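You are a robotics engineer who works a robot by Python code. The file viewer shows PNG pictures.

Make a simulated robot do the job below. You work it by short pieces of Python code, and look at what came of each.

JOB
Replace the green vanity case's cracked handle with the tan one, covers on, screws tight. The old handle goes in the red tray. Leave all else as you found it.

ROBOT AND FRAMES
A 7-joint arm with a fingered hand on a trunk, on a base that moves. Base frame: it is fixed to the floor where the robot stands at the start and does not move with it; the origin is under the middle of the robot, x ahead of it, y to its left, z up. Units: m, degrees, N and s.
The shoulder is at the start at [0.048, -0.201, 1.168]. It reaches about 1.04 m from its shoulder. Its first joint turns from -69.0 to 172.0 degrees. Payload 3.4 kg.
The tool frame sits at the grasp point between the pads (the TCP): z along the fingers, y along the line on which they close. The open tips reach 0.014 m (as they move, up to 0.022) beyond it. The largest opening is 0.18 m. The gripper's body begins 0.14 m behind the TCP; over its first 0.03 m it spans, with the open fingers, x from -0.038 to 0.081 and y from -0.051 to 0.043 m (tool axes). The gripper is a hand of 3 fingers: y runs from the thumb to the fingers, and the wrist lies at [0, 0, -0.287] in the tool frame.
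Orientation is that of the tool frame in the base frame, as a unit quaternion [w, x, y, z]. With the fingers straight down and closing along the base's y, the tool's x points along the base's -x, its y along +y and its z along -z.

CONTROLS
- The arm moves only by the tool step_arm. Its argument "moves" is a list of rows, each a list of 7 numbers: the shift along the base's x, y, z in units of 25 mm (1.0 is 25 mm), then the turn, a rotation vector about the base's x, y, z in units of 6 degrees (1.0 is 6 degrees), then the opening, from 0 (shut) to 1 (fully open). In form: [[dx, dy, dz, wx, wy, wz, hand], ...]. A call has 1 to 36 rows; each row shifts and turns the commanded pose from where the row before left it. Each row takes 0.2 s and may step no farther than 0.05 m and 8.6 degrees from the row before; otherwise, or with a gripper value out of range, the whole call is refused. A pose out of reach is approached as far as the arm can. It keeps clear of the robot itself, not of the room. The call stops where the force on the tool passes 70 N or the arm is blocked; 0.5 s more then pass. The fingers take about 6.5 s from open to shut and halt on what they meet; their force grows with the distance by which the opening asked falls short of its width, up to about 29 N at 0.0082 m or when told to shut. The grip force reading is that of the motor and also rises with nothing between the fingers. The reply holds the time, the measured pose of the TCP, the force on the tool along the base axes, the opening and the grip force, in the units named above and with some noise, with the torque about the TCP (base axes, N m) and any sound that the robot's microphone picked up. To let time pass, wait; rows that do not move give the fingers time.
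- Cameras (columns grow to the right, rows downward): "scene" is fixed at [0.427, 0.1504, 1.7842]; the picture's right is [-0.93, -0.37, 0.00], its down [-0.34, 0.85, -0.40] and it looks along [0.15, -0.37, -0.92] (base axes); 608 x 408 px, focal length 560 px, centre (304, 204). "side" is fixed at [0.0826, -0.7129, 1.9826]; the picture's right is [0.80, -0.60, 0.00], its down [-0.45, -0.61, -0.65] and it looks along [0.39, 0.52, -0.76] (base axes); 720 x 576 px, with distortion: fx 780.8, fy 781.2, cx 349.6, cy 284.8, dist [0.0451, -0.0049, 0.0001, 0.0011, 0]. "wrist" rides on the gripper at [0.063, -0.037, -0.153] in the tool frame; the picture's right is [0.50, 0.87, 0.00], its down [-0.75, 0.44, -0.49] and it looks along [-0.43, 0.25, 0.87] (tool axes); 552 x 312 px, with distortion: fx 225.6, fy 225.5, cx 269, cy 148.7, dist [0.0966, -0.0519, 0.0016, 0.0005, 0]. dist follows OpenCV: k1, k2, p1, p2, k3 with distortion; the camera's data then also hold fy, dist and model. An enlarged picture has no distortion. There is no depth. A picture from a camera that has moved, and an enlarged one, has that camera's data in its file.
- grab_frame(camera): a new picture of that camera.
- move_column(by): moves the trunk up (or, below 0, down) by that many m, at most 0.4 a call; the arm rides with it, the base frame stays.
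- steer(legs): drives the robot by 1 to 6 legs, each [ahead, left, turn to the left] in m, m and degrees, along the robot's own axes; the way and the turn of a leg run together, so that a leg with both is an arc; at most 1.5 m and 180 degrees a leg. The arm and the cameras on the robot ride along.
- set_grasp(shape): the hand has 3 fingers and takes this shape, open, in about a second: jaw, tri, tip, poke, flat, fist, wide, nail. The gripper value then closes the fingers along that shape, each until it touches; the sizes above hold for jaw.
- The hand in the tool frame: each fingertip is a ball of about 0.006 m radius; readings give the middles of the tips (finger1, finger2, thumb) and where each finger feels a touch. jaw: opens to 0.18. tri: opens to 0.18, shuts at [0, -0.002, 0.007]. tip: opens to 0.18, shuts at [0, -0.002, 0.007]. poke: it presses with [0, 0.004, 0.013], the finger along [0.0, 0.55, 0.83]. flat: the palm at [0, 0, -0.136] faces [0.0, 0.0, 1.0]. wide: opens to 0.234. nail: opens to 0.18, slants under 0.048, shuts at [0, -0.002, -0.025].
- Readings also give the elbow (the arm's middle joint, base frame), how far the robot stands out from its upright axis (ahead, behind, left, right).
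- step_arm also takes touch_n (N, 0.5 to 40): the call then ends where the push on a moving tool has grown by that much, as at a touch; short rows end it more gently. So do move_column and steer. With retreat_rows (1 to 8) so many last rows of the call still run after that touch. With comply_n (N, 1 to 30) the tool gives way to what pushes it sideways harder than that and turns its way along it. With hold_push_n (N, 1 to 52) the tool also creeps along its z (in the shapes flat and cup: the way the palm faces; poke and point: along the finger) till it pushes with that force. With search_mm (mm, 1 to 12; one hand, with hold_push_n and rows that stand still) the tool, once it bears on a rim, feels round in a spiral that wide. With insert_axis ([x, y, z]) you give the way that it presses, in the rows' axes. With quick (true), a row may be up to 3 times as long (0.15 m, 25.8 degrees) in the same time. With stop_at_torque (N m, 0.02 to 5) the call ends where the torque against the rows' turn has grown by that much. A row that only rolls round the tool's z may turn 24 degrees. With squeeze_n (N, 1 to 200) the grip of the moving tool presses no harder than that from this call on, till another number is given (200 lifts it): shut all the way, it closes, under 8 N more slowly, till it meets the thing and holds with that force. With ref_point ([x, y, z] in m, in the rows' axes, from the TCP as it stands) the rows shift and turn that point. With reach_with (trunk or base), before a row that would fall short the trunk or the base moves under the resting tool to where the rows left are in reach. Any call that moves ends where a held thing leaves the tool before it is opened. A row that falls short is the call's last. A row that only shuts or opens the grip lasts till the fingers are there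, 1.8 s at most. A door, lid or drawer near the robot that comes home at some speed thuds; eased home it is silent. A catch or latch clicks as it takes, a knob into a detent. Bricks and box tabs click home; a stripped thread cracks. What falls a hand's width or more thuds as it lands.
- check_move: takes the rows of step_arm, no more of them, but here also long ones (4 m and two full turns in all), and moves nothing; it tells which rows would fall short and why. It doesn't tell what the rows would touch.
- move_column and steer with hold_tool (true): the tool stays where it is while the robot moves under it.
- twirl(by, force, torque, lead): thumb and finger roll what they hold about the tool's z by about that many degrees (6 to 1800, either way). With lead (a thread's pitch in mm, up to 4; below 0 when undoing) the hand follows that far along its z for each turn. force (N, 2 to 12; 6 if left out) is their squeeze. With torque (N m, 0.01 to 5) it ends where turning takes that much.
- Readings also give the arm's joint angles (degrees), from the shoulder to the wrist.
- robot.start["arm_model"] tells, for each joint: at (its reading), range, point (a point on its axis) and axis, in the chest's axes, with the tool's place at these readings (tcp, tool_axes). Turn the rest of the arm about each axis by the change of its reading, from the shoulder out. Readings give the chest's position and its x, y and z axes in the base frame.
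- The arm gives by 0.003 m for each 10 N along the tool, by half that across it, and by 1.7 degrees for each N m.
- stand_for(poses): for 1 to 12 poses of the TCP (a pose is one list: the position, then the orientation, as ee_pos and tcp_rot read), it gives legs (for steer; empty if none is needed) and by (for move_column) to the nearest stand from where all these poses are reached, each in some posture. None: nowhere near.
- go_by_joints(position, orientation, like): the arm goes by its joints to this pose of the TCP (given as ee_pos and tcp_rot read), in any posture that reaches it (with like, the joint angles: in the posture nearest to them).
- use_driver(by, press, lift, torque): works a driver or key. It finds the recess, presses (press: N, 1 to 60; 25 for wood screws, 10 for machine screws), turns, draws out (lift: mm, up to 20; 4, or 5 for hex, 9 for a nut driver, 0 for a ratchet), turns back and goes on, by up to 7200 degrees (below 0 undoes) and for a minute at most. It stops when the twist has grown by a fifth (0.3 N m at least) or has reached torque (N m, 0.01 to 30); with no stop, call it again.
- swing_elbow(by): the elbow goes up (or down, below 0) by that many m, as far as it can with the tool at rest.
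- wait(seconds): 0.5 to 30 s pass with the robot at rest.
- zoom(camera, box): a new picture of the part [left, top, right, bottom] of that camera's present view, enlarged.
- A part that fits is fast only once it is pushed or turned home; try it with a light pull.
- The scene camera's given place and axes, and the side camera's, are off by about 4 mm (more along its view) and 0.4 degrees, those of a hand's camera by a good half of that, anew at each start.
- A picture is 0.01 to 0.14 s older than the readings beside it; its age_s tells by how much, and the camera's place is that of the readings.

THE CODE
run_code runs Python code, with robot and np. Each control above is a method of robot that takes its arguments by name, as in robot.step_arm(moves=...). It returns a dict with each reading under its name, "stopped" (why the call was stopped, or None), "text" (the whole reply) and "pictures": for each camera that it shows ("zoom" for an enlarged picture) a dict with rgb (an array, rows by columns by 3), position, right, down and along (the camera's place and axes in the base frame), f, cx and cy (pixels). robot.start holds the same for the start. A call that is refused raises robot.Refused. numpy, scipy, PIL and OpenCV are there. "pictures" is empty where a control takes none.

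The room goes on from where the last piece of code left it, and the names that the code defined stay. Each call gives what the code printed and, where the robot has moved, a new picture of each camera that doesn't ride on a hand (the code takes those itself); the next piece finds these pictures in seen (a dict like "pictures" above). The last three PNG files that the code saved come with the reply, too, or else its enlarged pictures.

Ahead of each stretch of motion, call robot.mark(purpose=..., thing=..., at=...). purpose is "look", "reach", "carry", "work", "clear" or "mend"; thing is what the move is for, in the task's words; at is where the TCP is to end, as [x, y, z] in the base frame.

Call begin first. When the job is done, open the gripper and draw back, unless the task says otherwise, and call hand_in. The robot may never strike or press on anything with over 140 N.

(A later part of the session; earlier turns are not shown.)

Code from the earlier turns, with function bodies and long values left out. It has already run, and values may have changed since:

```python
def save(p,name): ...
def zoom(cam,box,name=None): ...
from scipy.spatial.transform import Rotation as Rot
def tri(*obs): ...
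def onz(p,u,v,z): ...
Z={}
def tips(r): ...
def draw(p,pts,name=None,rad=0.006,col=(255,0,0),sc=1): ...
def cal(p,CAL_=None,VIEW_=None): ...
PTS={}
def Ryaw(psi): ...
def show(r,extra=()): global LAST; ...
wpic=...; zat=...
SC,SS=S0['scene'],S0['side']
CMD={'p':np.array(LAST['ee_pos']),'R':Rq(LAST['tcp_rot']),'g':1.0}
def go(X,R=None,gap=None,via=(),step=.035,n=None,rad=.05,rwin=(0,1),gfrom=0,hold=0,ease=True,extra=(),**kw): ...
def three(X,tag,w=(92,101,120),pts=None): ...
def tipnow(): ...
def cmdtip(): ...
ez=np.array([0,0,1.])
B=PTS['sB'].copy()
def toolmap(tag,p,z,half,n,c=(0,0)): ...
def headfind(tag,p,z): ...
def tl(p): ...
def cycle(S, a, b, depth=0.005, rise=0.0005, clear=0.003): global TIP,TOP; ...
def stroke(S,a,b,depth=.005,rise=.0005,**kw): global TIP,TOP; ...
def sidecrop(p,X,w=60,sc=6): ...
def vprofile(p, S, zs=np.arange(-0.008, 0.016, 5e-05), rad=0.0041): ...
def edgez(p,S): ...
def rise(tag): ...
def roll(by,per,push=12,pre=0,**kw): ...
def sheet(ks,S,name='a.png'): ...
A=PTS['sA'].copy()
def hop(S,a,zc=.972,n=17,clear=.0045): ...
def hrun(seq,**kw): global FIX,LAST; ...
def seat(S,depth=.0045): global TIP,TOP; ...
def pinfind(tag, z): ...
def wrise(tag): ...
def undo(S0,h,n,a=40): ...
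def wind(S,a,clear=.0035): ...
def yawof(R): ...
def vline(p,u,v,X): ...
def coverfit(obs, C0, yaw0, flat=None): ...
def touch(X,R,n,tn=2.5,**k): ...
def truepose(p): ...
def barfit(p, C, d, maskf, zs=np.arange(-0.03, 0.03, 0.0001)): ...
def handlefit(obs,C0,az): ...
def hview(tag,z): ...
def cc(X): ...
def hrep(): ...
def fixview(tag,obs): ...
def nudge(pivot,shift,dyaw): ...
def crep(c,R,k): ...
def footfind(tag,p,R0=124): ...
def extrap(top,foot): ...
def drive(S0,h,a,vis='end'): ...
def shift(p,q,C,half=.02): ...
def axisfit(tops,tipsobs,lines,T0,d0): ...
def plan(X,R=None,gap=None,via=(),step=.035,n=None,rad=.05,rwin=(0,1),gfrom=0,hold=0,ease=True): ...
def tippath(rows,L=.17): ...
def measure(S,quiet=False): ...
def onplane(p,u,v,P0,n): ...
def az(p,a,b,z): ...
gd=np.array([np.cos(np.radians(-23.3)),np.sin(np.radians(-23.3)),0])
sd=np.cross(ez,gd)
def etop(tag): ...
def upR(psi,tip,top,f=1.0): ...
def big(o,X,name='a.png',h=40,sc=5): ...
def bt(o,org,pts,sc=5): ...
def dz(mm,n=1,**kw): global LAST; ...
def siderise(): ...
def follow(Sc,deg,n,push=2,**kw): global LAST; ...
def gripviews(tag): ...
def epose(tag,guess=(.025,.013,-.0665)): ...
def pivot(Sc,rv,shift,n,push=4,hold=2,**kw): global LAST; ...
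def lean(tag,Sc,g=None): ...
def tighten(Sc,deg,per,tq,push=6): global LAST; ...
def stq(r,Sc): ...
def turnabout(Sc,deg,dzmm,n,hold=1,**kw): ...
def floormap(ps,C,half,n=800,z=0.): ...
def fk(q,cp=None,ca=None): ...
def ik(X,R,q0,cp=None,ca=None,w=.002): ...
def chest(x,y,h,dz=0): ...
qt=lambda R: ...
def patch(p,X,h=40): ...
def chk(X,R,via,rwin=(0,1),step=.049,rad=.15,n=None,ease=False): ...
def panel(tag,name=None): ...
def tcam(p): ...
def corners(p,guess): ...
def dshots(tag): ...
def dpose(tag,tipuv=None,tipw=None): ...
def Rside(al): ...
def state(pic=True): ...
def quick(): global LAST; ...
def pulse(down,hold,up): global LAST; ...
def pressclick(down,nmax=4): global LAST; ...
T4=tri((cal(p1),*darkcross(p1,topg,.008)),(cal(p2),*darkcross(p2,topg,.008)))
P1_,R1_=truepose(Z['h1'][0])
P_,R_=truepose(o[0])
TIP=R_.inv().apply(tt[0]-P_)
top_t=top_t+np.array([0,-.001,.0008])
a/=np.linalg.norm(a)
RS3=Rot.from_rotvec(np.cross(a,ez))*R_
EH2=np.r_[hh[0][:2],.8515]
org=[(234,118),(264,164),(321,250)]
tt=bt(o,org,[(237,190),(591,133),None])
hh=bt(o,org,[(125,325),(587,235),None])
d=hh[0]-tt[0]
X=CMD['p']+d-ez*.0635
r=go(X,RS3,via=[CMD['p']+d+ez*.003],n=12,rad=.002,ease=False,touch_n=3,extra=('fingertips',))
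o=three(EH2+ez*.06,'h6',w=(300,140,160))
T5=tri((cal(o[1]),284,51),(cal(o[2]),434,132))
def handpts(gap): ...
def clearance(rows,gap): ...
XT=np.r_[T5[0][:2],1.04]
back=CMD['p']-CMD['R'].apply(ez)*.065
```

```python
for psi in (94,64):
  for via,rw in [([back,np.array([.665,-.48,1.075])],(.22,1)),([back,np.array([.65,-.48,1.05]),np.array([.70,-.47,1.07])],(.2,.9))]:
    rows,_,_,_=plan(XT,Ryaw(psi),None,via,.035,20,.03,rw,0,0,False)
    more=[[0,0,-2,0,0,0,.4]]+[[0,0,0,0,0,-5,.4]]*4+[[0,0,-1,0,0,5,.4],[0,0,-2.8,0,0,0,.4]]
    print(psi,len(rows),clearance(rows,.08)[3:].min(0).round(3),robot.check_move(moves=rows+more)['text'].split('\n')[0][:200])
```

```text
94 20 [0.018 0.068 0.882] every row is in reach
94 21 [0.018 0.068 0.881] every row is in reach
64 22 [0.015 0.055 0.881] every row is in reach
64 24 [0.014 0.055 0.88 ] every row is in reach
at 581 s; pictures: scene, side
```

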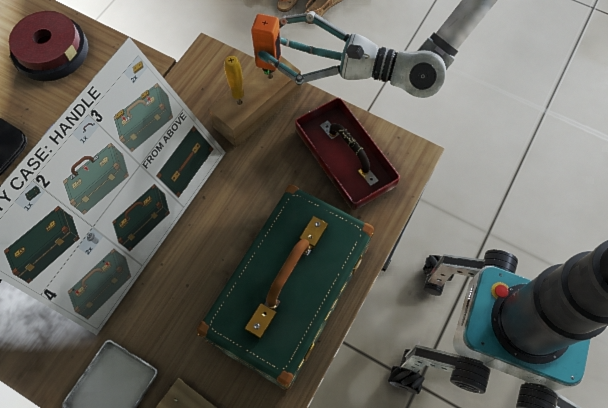

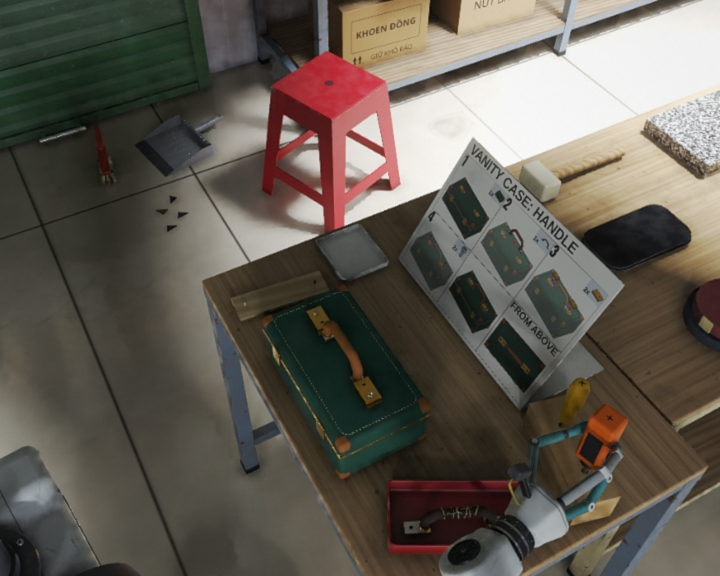

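```python
robot.mark(purpose='clear',thing='electric screwdriver',at=[float(x) for x in back])
r=go(CMD['p'],gap=.08,n=1,extra=('fingertips',))
print(r.get('touch'))
assert r['gripper_force']<2 and r['fingertips'][2][1]<-.042
robot.mark(purpose='reach',thing='electric screwdriver, to set it as it was found',at=[float(x) for x in XT])
XT=np.array([.7355,-.4612,1.036])
r=go(XT,Ryaw(93),via=[back,np.array([.655,-.48,1.055]),np.array([.705,-.47,1.065])],n=22,rad=.03,rwin=(.2,.92),ease=False,extra=('fingertips',));print(r['joint angles'])
o=three(np.r_[XT[:2],.96],'i1',w=(170,110,140))
```

```text
t 583.2 pos [0.7348, -0.4766, 0.9515] psi/tilt [-97.1 -85.1  81.9] F [0.1, 0.6, -0.7] T [0.0, -0.02, 0.0] gap 0.0805 gf 0.1 stopped None
  fingertips [[0.0401, 0.0223, 0.0074], [-0.0401, 0.0237, 0.0076], [0.0, -0.0472, 0.0065]]
  * mean force [-0.12, -0.02, -1.06]
  * joints allow a turn about the tool's z of [360.0, -50.0]
  rows 1 err mm [ 1.  -0.9  0.5] deg [0.12 0.16 0.09]
None
t 588.1 pos [0.7385, -0.4604, 1.0374] psi/tilt [92.9  0.2 -0. ] F [-0.4, -0.5, -0.4] T [-0.02, 0.02, 0.0] gap 0.0802 gf 0.0 stopped None
  fingertips [[0.0415, 0.0234, 0.0069], [-0.0401, 0.0237, 0.0076], [0.0, -0.0472, 0.0065]]
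  * joints allow a turn about the tool's z of [320.0, -20.0]
  rows 22 err mm [3.  0.8 1.4] deg [-0.    0.16 -0.08]
[91.7, 18.0, -76.3, 58.8, 82.5, -101.8, -142.9]
at 588 s; pictures: scene, side, a.png, b.png, c.png
```

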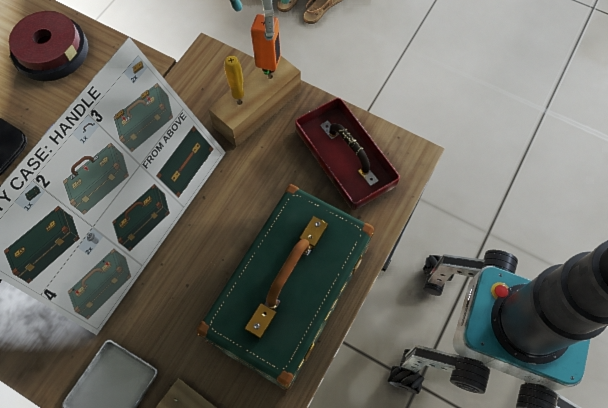

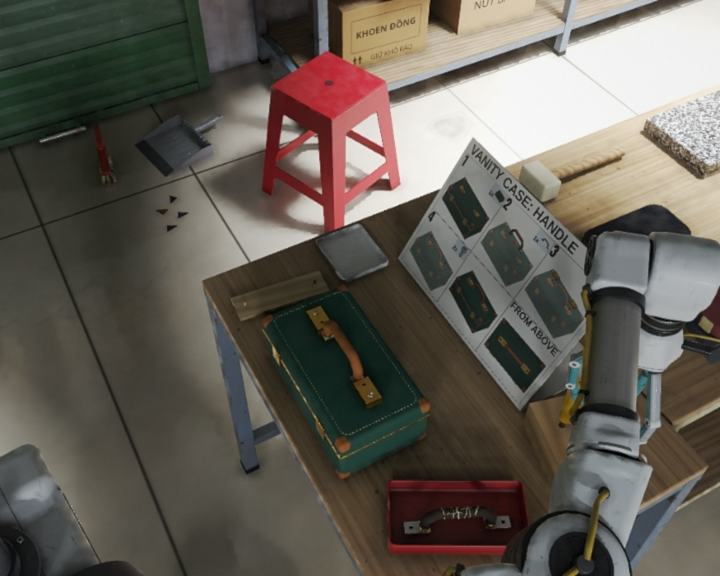

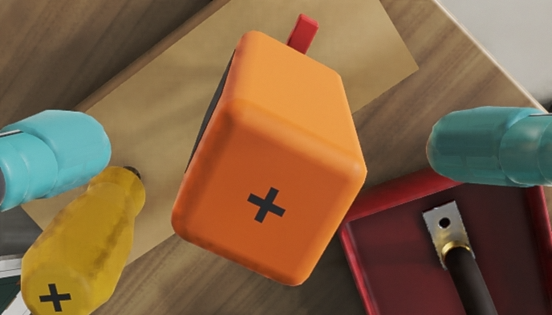

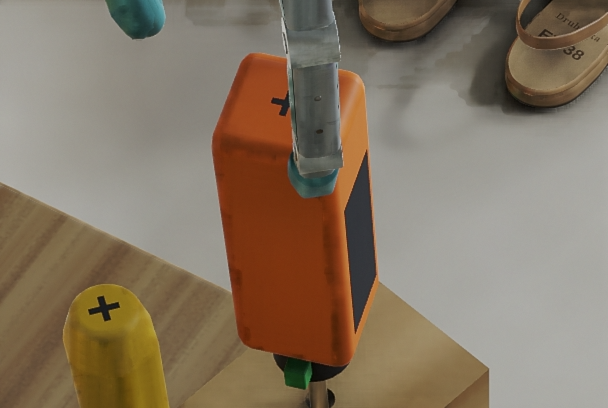

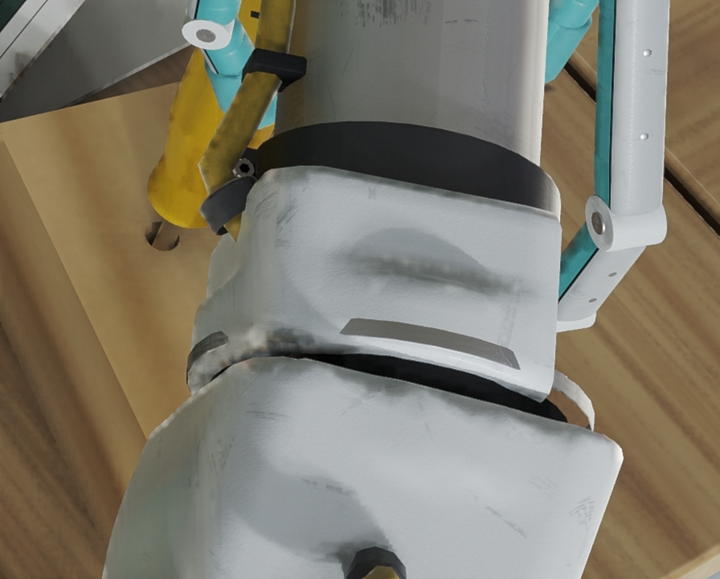

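```python
def topyaw(tag):
    P_,R_=truepose(wpic(tag));g=R_.inv().apply(np.array([.7365,-.4605,1.0085])-P_)
    top,Tw,yaw,pt=epose(tag,g);print('  top',Tw,'yaw',round(yaw,1),'pose err',P_-CMD['p']);return Tw,yaw,P_
Tw,yaw,P_=topyaw('i2');CMD['p']=CMD['p']+.7*(P_-CMD['p'])
assert -8<yaw<14
XS=np.array([.7357,-.4612,.992]);robot.mark(purpose='reach',thing='electric screwdriver, to set it as it was found',at=[float(x) for x in XS])
r=go(XS,Ryaw(90+yaw),gap=.058,n=4)
r=go(XS,gap=.03,n=1,hold=1,squeeze_n=5,extra=('fingertips',))
robot.mark(purpose='work',thing='electric screwdriver, to set it as it was found',at=[float(x) for x in XS])
tot=156.7-(270+yaw);n=8
r=robot.step_arm(moves=[[0,0,0,0,0,tot/n/6,.03/.18]]*n);LAST=r;show(r);CMD['R']=Ryaw(90+yaw+tot);print(r['fingertips'],r['joint angles'])
Tw,yaw2,P_=topyaw('i3')
o=three(np.r_[XT[:2],.93],'i4',w=(200,110,140))
```

```text
top [ 0.7394 -0.4625  1.0085] yaw 5.8 pose err [ 0.0024 -0.0004  0.0011]
t 589.5 pos [0.7373, -0.4609, 0.9927] psi/tilt [95.7  0.1  0.1] F [0.4, -0.5, 0.9] T [-0.01, -0.02, 0.0] gap 0.0593 gf 0.1 stopped None
  * joints allow a turn about the tool's z of [330.0, -20.0]
  rows 4 err mm [1.6 0.3 0.7] deg [ 0.08  0.09 -0.14]
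t 590.4 pos [0.7376, -0.4611, 0.9922] psi/tilt [95.7  0.1  0.1] F [-0.1, -0.2, 0.1] T [-0.03, 0.01, 0.02] gap 0.0459 gf 4.9 stopped None
  fingertips [[0.0264, 0.0148, 0.0067], [-0.0248, 0.0138, 0.0067], [-0.0005, -0.0272, 0.0078]]
  * mean force [0.0, -0.22, 0.08]
  * touch [[0.0219, 0.0136, 0.0075], [-0.0204, 0.0116, 0.0072], [0.0008, -0.0243, 0.0073]]
  * joints allow a turn about the tool's z of [330.0, -20.0]
  rows 2 err mm [1.9 0.1 0.2] deg [ 0.08  0.09 -0.14]
t 592.6 pos [0.7354, -0.4611, 0.9911] psi/tilt [-23.3   0.1   0. ] F [0.4, 0.0, 1.0] T [0.0, -0.02, 0.02] gap 0.0457 gf 5.5 stopped None
[[0.0264, 0.0148, 0.0067], [-0.0247, 0.0139, 0.0064], [-0.0005, -0.0272, 0.0078]] [85.4, 18.7, -71.6, 61.4, 76.4, -101.2, -26.3]
  top [ 0.7355 -0.4616  1.0085] yaw -4.2 pose err [-0.0018  0.0007 -0.0002]
at 593 s; pictures: scene, side, a.png, b.png, c.png
```

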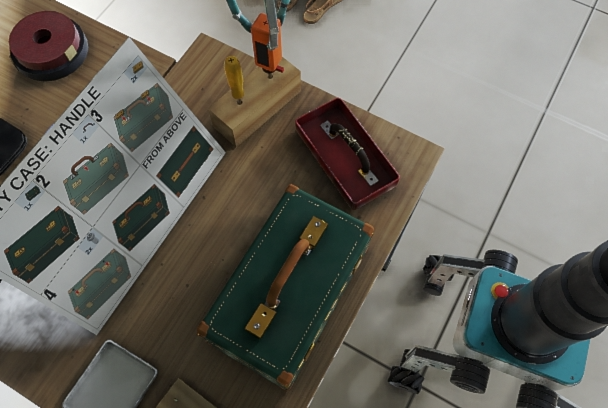

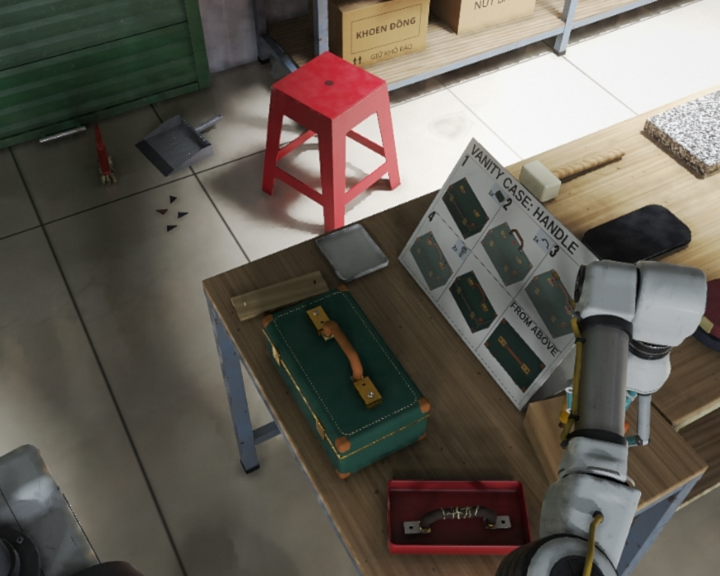

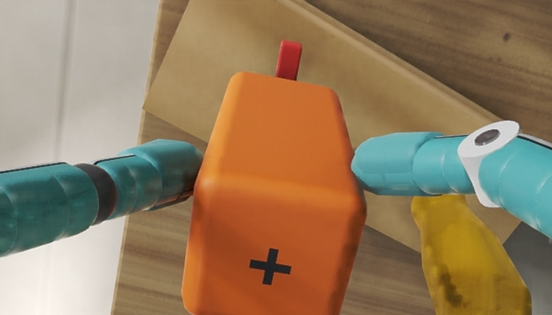

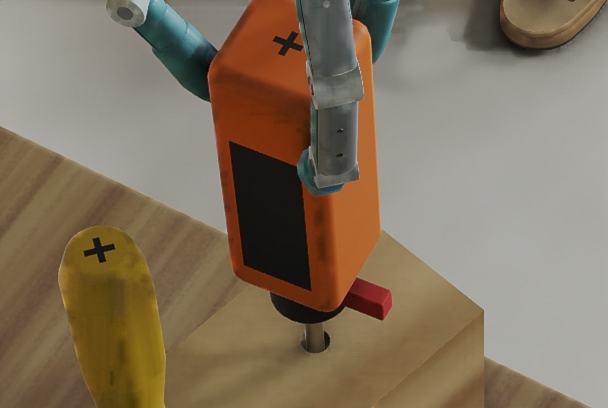

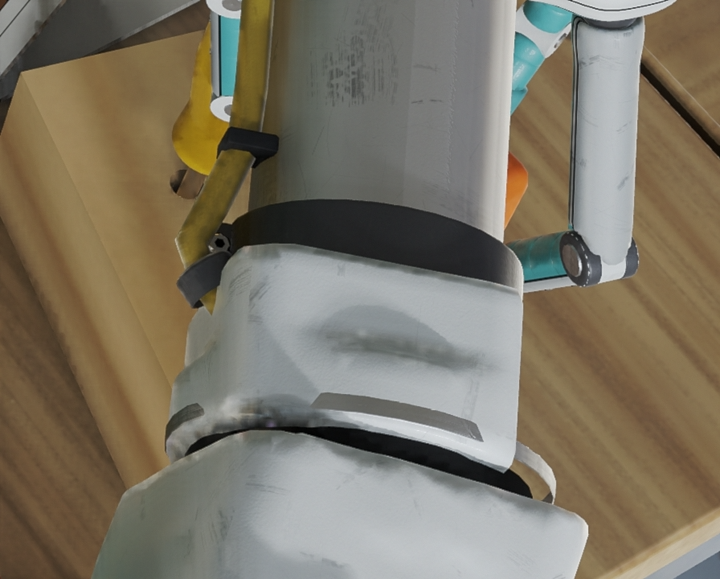

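```python
r=robot.wait(seconds=.5);LAST=r;show(r);print(r['fingertips'],r.get('touch'))
Tw,yaw2,P_=topyaw('i5')
o=three(np.r_[XT[:2],.93],'i6',w=(200,110,140))
print(az(o[0],(250,264),(291,270),1.0085),az(o[0],(272,248),(267,285),1.0085))
```

```text
t 593.1 pos [0.7355, -0.4612, 0.9911] psi/tilt [-23.2   0.1   0. ] F [-0.1, -0.2, 0.5] T [0.0, -0.02, 0.01] gap 0.0457 gf 5.3 stopped None
[[0.0264, 0.0148, 0.0067], [-0.0247, 0.0139, 0.0064], [-0.0005, -0.0272, 0.0078]] [[0.0223, 0.0132, 0.007], [-0.0195, 0.0133, 0.0067], [0.0004, -0.0235, 0.0077]]
  top [ 0.7355 -0.4618  1.0085] yaw -4.2 pose err [-0.0017  0.0006 -0.0001]
(np.float64(87.24635426587274), np.float64(0.01000652761406869)) (np.float64(-0.513539132069505), np.float64(0.01033432284176319))
at 593 s; pictures: scene, side, a.png, b.png, c.png
```

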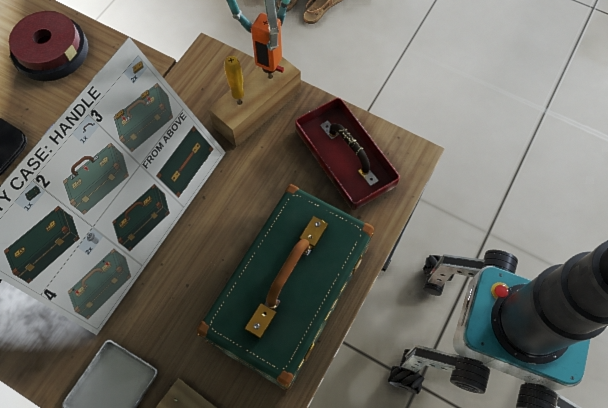

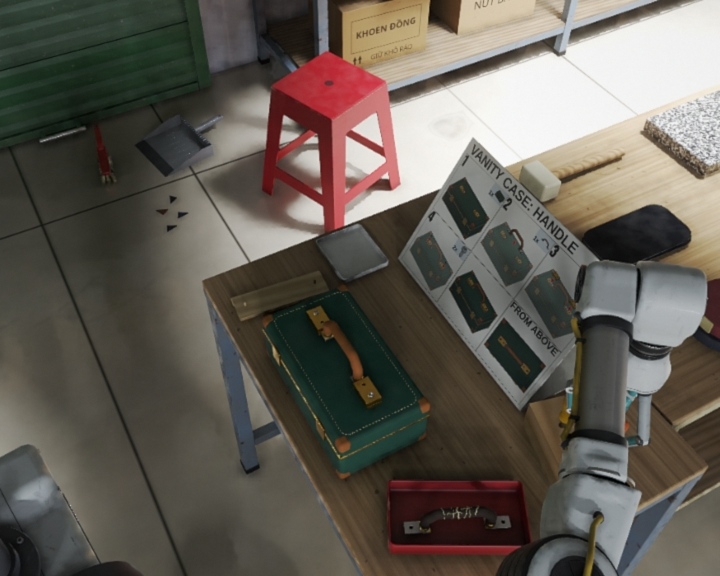

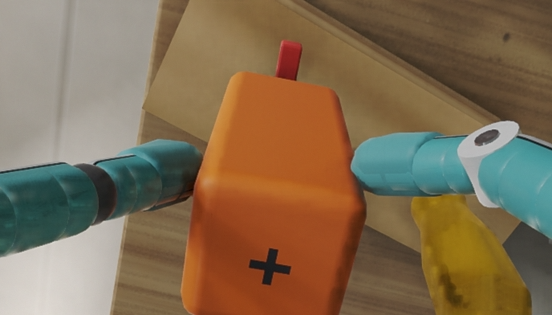

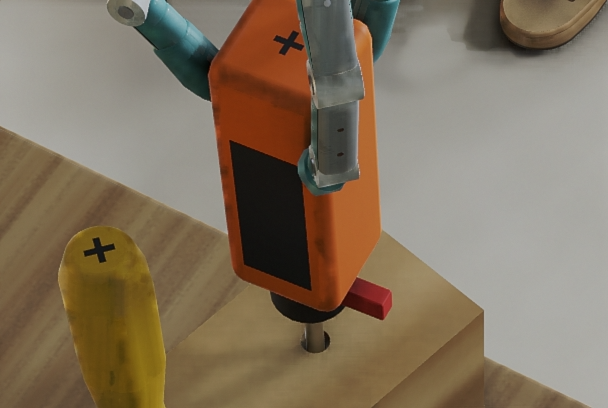

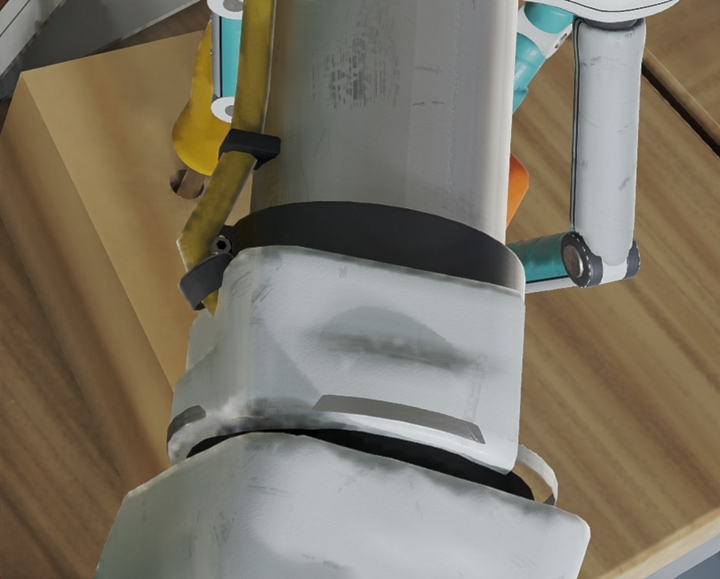

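```python
r=robot.step_arm(moves=[[0,0,0,0,0,-19.6/2/6,.03/.18]]*2);LAST=r;show(r);CMD['R']=Ryaw(-23.3-19.6)
r=go(CMD['p'],gap=.076,n=1)
robot.mark(purpose='reach',thing="electric screwdriver's direction bar",at=[.7353,-.4612,.898])
r=robot.step_arm(moves=[[0,0,0,0,0,-70.4/4/6,.076/.18]]*4);LAST=r;show(r);CMD['R']=Ryaw(-113.3);print(r['joint angles'])
Tw,yaw3,P_=topyaw('i7')
o=three(np.r_[XT[:2],.91],'i8',w=(200,110,140))
```

```text
t 593.9 pos [0.7352, -0.4607, 0.9926] psi/tilt [-42.9   0.1   0.3] F [-0.3, -0.4, -0.5] T [0.0, 0.0, 0.01] gap 0.0457 gf 4.6 stopped None
t 595.3 pos [0.7367, -0.4604, 0.9924] psi/tilt [-42.8   0.    0.3] F [-0.1, -0.6, 0.2] T [0.0, 0.01, 0.03] gap 0.0755 gf 0.1 stopped None
  * mean force [-0.06, -0.37, -0.29]
  * joints allow a turn about the tool's z of [190.0, -160.0]
  rows 1 err mm [1.  0.8 0.4] deg [0.26 0.02 0.08]
t 596.7 pos [0.7362, -0.4605, 0.9904] psi/tilt [-113.3   -0.1    0.1] F [-0.4, 0.8, 0.5] T [0.02, 0.01, -0.01] gap 0.0755 gf 0.0 stopped None
[81.6, 16.9, -63.6, 61.0, 69.1, -104.9, 62.3]
  top [ 0.739  -0.4633  1.0085] yaw -23.7 pose err [-0.0005 -0.0002 -0.0012]
at 597 s; pictures: scene, side, a.png, b.png, c.png
```

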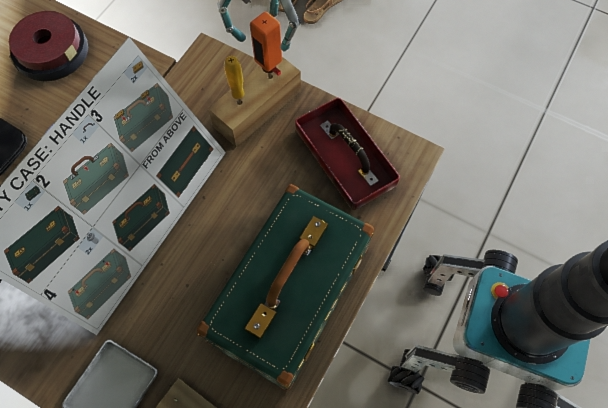

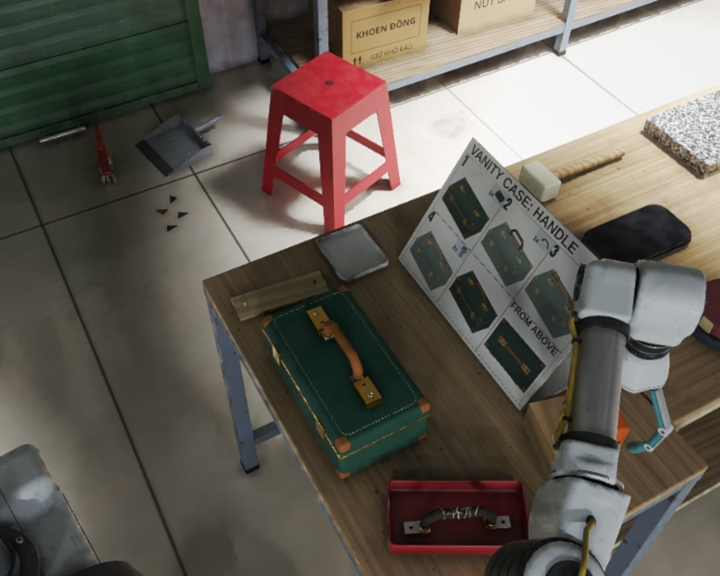

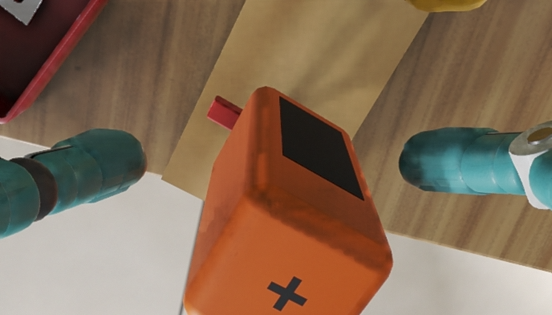

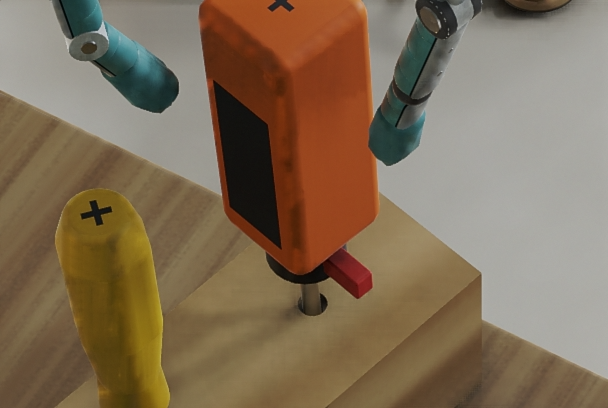

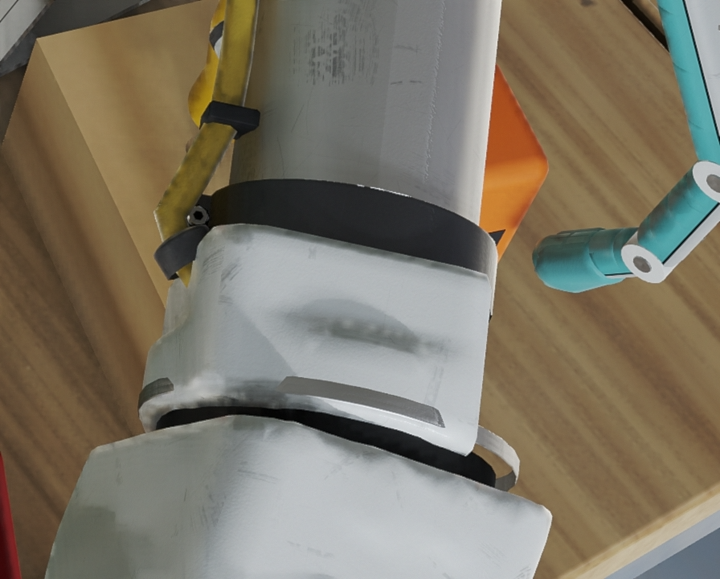

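```python
re_=tri((cal(o[0]),212,106),(cal(o[1]),364,283));print(re_,onz(cal(o[0]),212,106,.8905),onz(cal(o[1]),364,283,.8905))
rd=-gd;C=np.array([.7362,-.4620,0]);print('lateral',(re_[0]-C)@sd,'along',(re_[0]-C)@rd)
XB=np.r_[C[:2],.8975]
print(clearance(plan(XB,CMD['R'],None,(),.035,8)[0],.076).round(3)[:,1])
r=go(XB,n=8,hold=1,extra=('fingertips',));print(tips(r),((tips(r)[2]-re_[0])@sd))
o=three(XB-ez*.007,'i9',w=(150,90,120))
```

```text
(array([ 0.7093, -0.4503,  0.8918]), array([0., 0.])) [ 0.7091 -0.4507  0.8905] [ 0.7097 -0.4512  0.8905]
lateral 7.741612434705558e-05 along 0.029369509133124812
[0.022 0.019 0.016 0.015 0.015 0.015 0.015 0.015]
t 598.7 pos [0.7346, -0.4627, 0.8973] psi/tilt [-113.3   -0.     0.2] F [-0.1, 0.8, 0.7] T [0.01, -0.01, 0.0] gap 0.0756 gf 0.1 stopped None
  fingertips [[0.0384, 0.0221, 0.007], [-0.038, 0.0224, 0.0074], [0.0, -0.0449, 0.0082]]
  * joints allow a turn about the tool's z of [120.0, -230.0]
  rows 9 err mm [-1.6 -0.7 -0.2] deg [ 0.16 -0.03  0.04]
[[ 0.7701 -0.4361  0.8904]
 [ 0.7402 -0.5064  0.8898]
 [ 0.6934 -0.4449  0.8891]] -0.001365318203134396
at 599 s; pictures: scene, side, a.png, b.png, c.png
```

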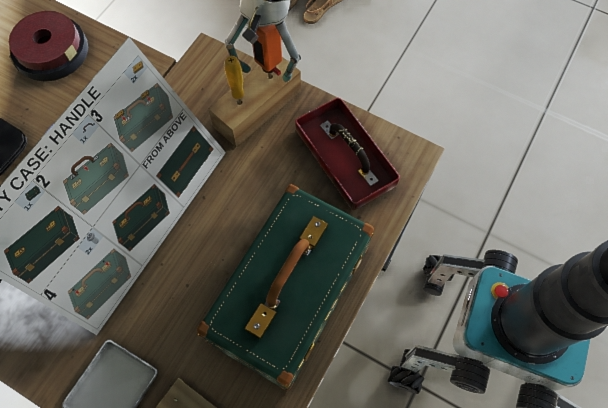

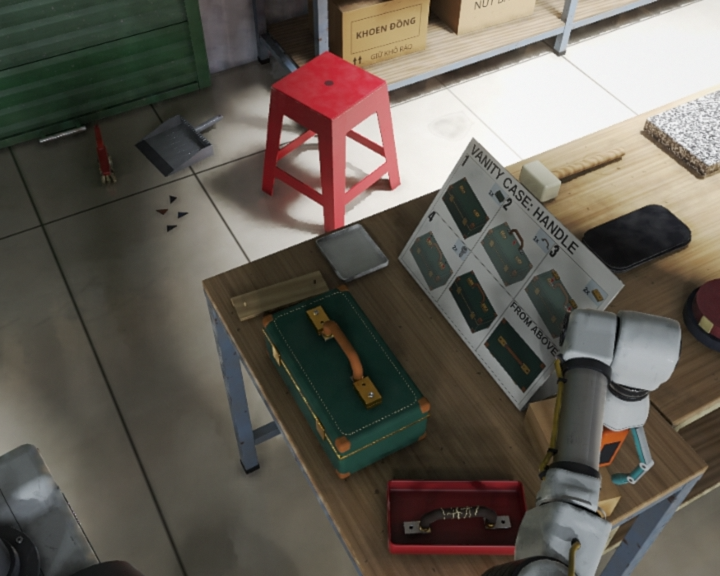

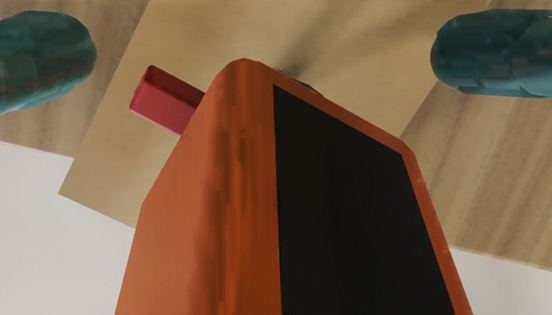

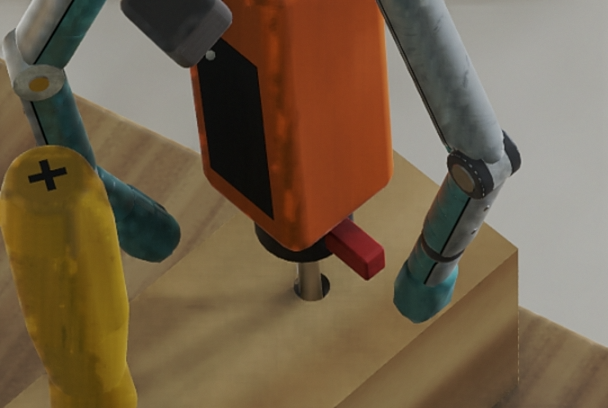

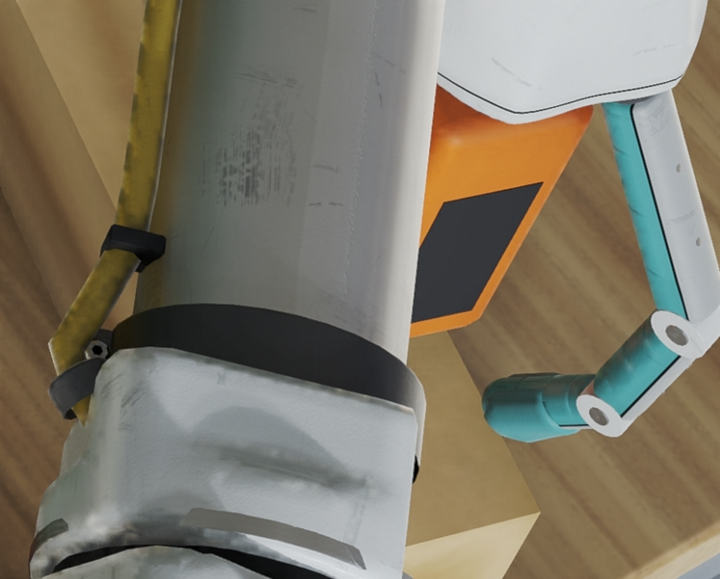

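```python
robot.mark(purpose='work',thing="electric screwdriver's direction bar",at=[float(x) for x in XB])
r=go(CMD['p']+np.array([.0006,.0006,0]),gap=.030,n=1,hold=3,squeeze_n=7,extra=('touch','fingertips'))
o=three(XB-ez*.007,'i10',w=(150,90,120))
```

```text
t 600.5 pos [0.7363, -0.4609, 0.8975] psi/tilt [-113.3   -0.     0.2] F [-1.2, 0.8, 0.6] T [0.02, 0.06, 0.0] gap 0.0385 gf 7.2 stopped None
  touch [[0.0179, 0.0112, -0.0005], [-0.0201, 0.0133, -0.0021], [0.0002, -0.0204, 0.0055]]
  fingertips [[0.0191, 0.0097, 0.0064], [-0.0201, 0.0105, 0.0055], [-0.0003, -0.0238, 0.0058]]
  * mean force [-0.92, -0.04, 0.21]
  * joints allow a turn about the tool's z of [120.0, -230.0]
  * heard click
  rows 4 err mm [-0.5  0.5  0. ] deg [ 0.16 -0.03  0.04]
at 601 s; pictures: scene, side, a.png, b.png, c.png
```

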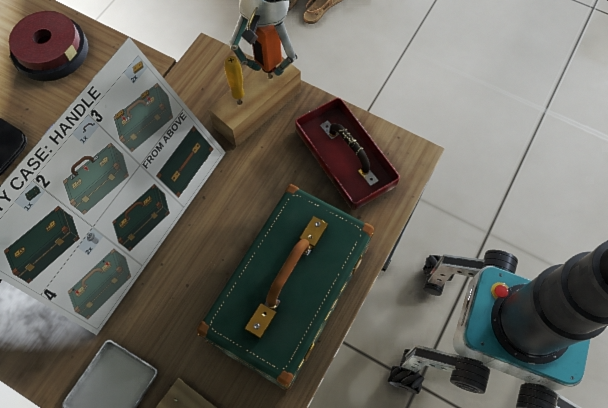

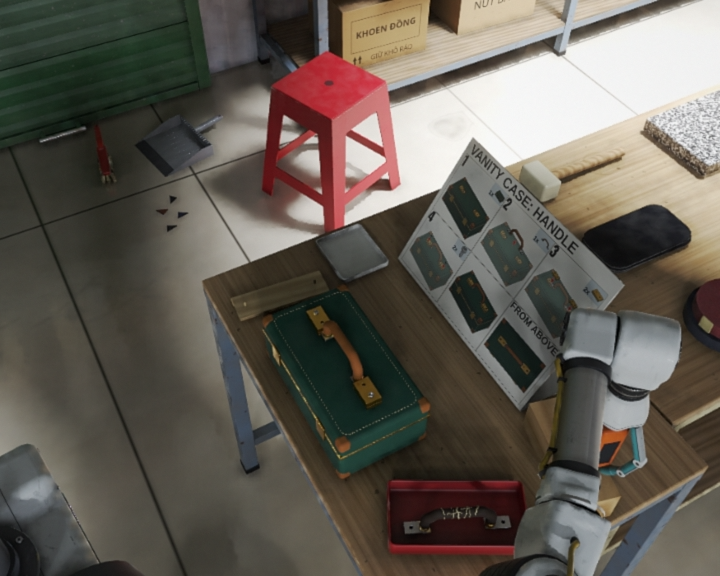

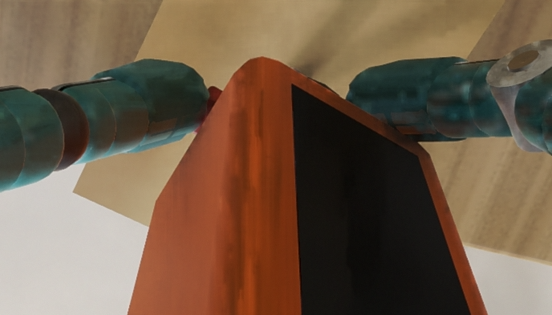

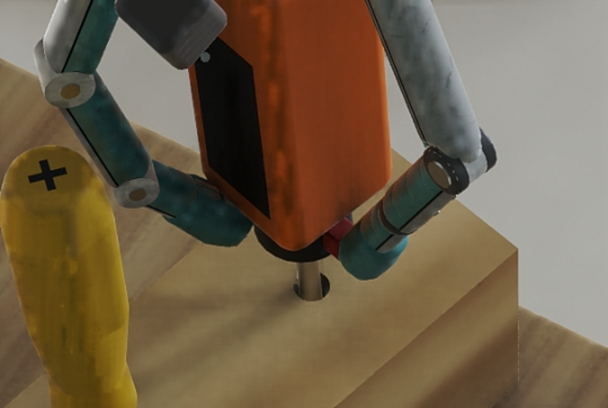

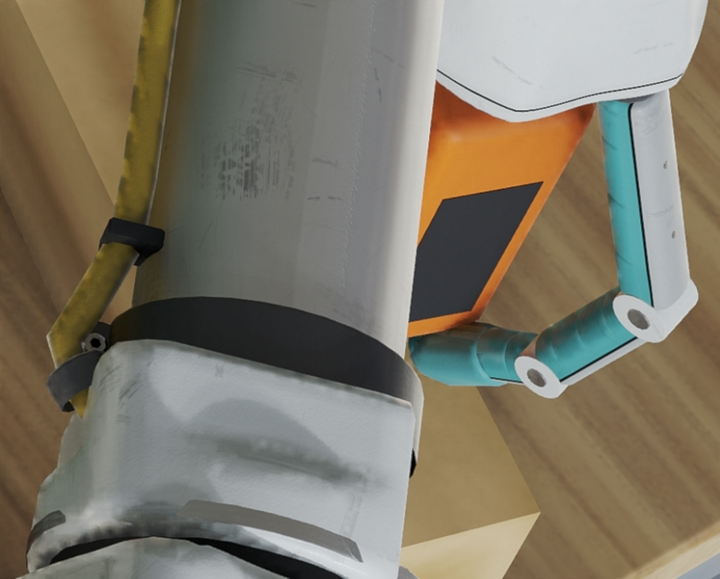

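```python
XH=np.array([.56,-.58,1.12])
robot.mark(purpose='clear',thing='electric screwdriver',at=[float(x) for x in XH])
r=go(CMD['p'],gap=.072,n=1,squeeze_n=200)
r=go(XH,gap=.12,via=[np.r_[CMD['p'][:2],1.085]],n=16,rad=.04,gfrom=.55,hold=1)
ps=zat(SS,(A+B)/2,150);draw(cal(ps),[PTS[k] for k in ('A1','A2','A3','B1','B2','B3','B4')],'a.png',rad=.0006)
zoom('side',[380,370,660,576],'b.png');zoom('scene',[190,0,410,147],'c.png')
for S_,ref in ((A,Z['sC']),(B,Z['v8'][2])):
    print('rise mm',round((edgez(zat(SS,S_+ez*.003,120),S_)-edgez(ref,S_))*1e3,2))
```

```text
t 601.9 pos [0.7365, -0.4611, 0.8978] psi/tilt [-113.3   -0.1    0.1] F [0.4, 0.1, 0.0] T [0.0, 0.01, -0.02] gap 0.0704 gf 0.1 stopped None
  * mean force [-0.55, -0.11, -0.2]
  * joints allow a turn about the tool's z of [120.0, -230.0]
  rows 1 err mm [-0.3  0.3  0.3] deg [ 0.06 -0.1   0.04]
t 606.0 pos [0.5585, -0.5827, 1.1184] psi/tilt [-113.4   -0.2    0.1] F [0.3, 0.6, -0.2] T [0.0, -0.02, 0.0] gap 0.1214 gf 0.1 stopped None
  * joints allow a turn about the tool's z of [90.0, -250.0]
  rows 19 err mm [-1.5 -2.7 -1.6] deg [ 0.13 -0.19 -0.11]
rise mm -0.16
rise mm -0.2
at 606 s; pictures: scene, side, a.png, b.png, c.png
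```

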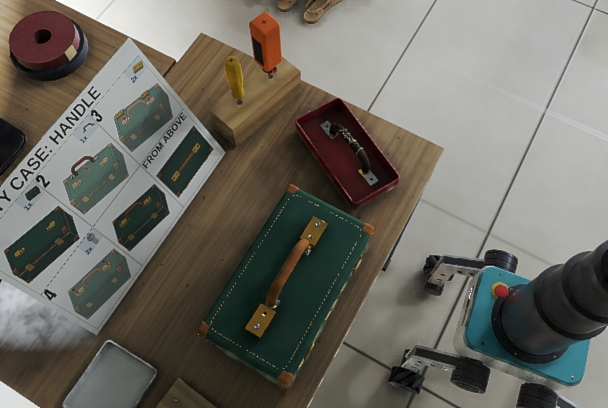

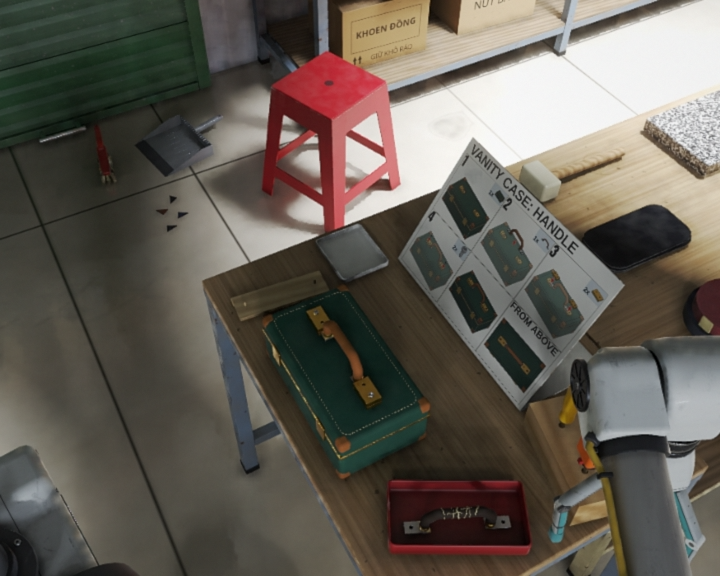

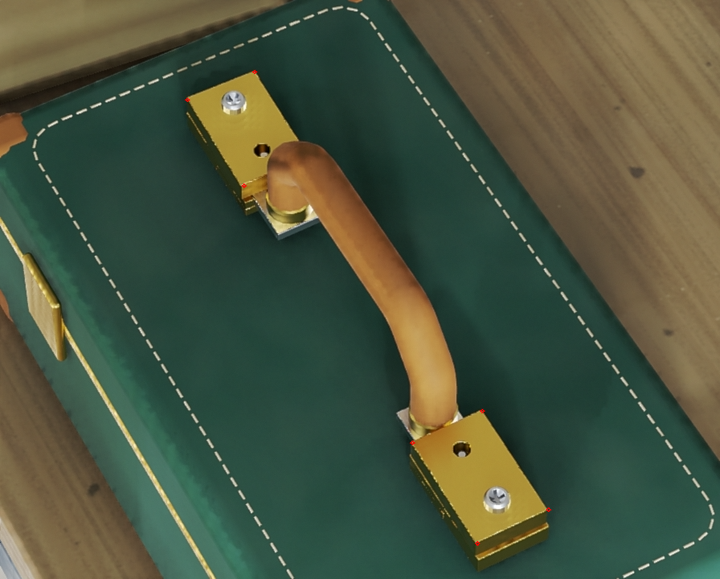

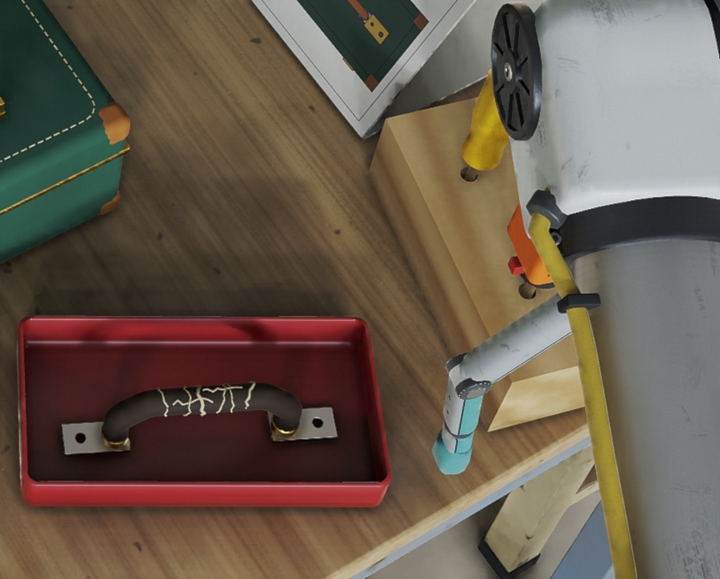

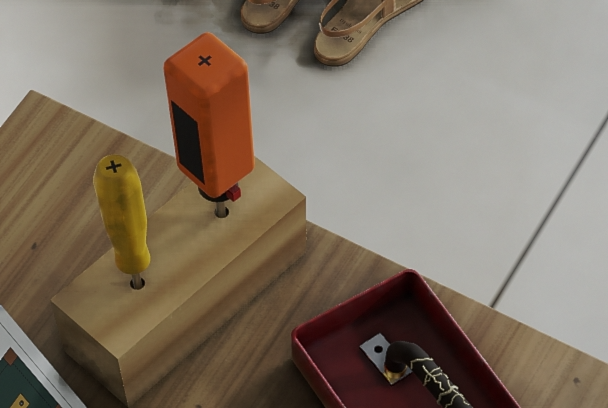

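```python
for cam,n in (('scene','a.png'),('side','b.png')):
    now=robot.grab_frame(camera=cam)['pictures'][cam]['rgb'];save(np.hstack([robot.start['pictures'][cam]['rgb'],now]),n)
pk=zat(SC,np.array([.74,-.43,.85]),140);draw(cal(pk),[PTS[k] for k in ('k1','k2','k3','Eh','Yh','Et','Yt')],'c.png',rad=.001);
```

```text
at 606 s; pictures: a.png, b.png, c.png
```

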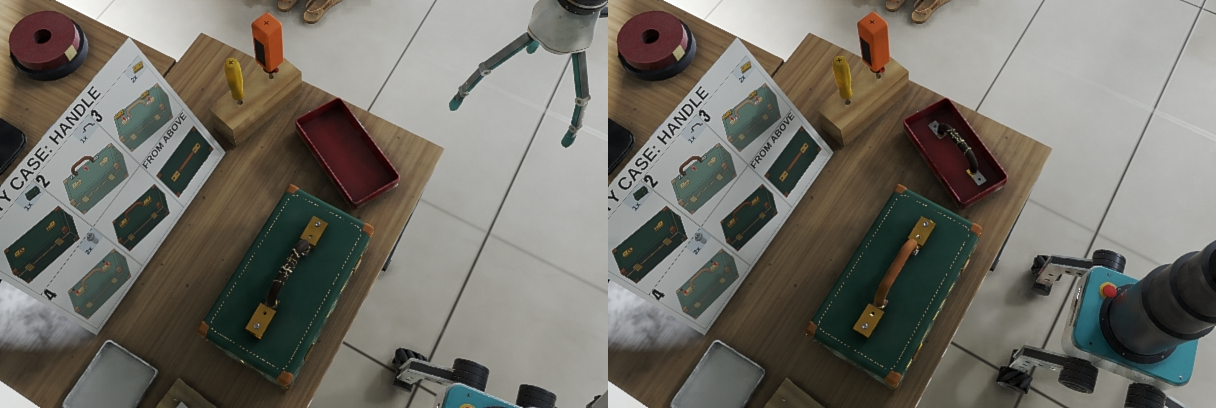

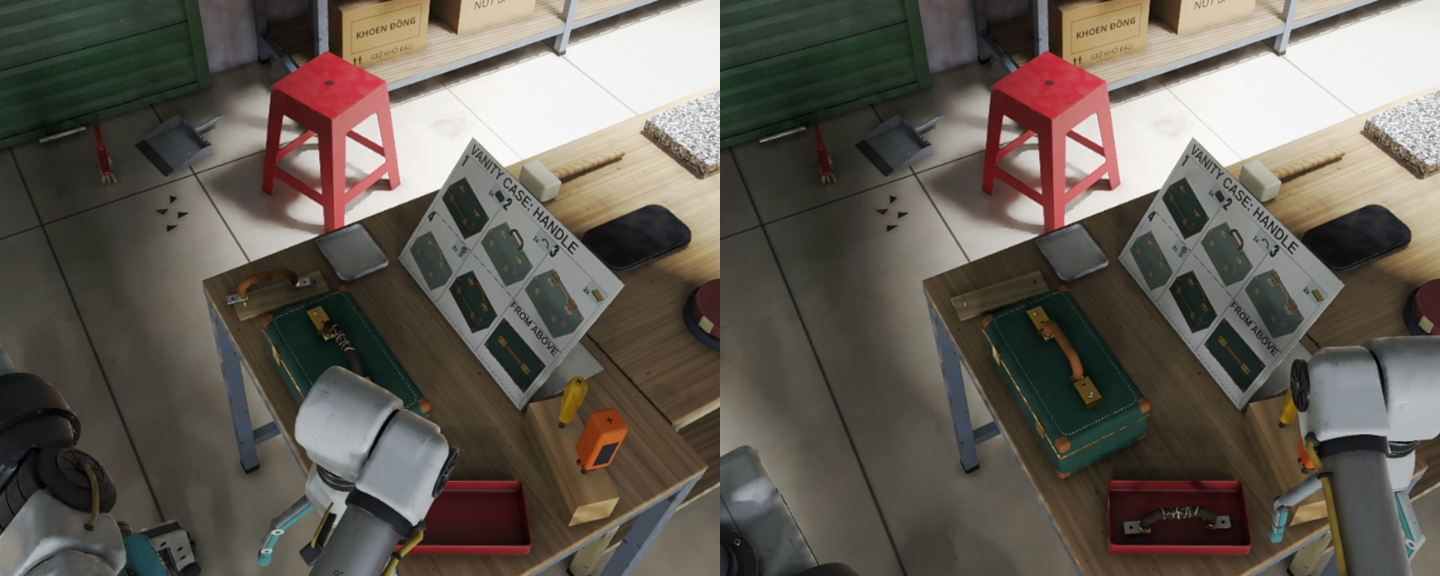

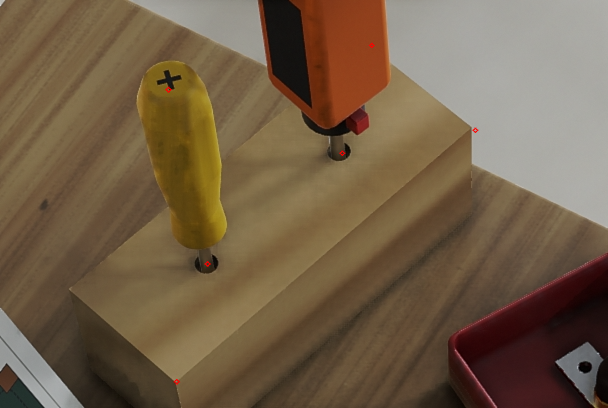

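Request:
hand_in()

```text
Handed in.
```

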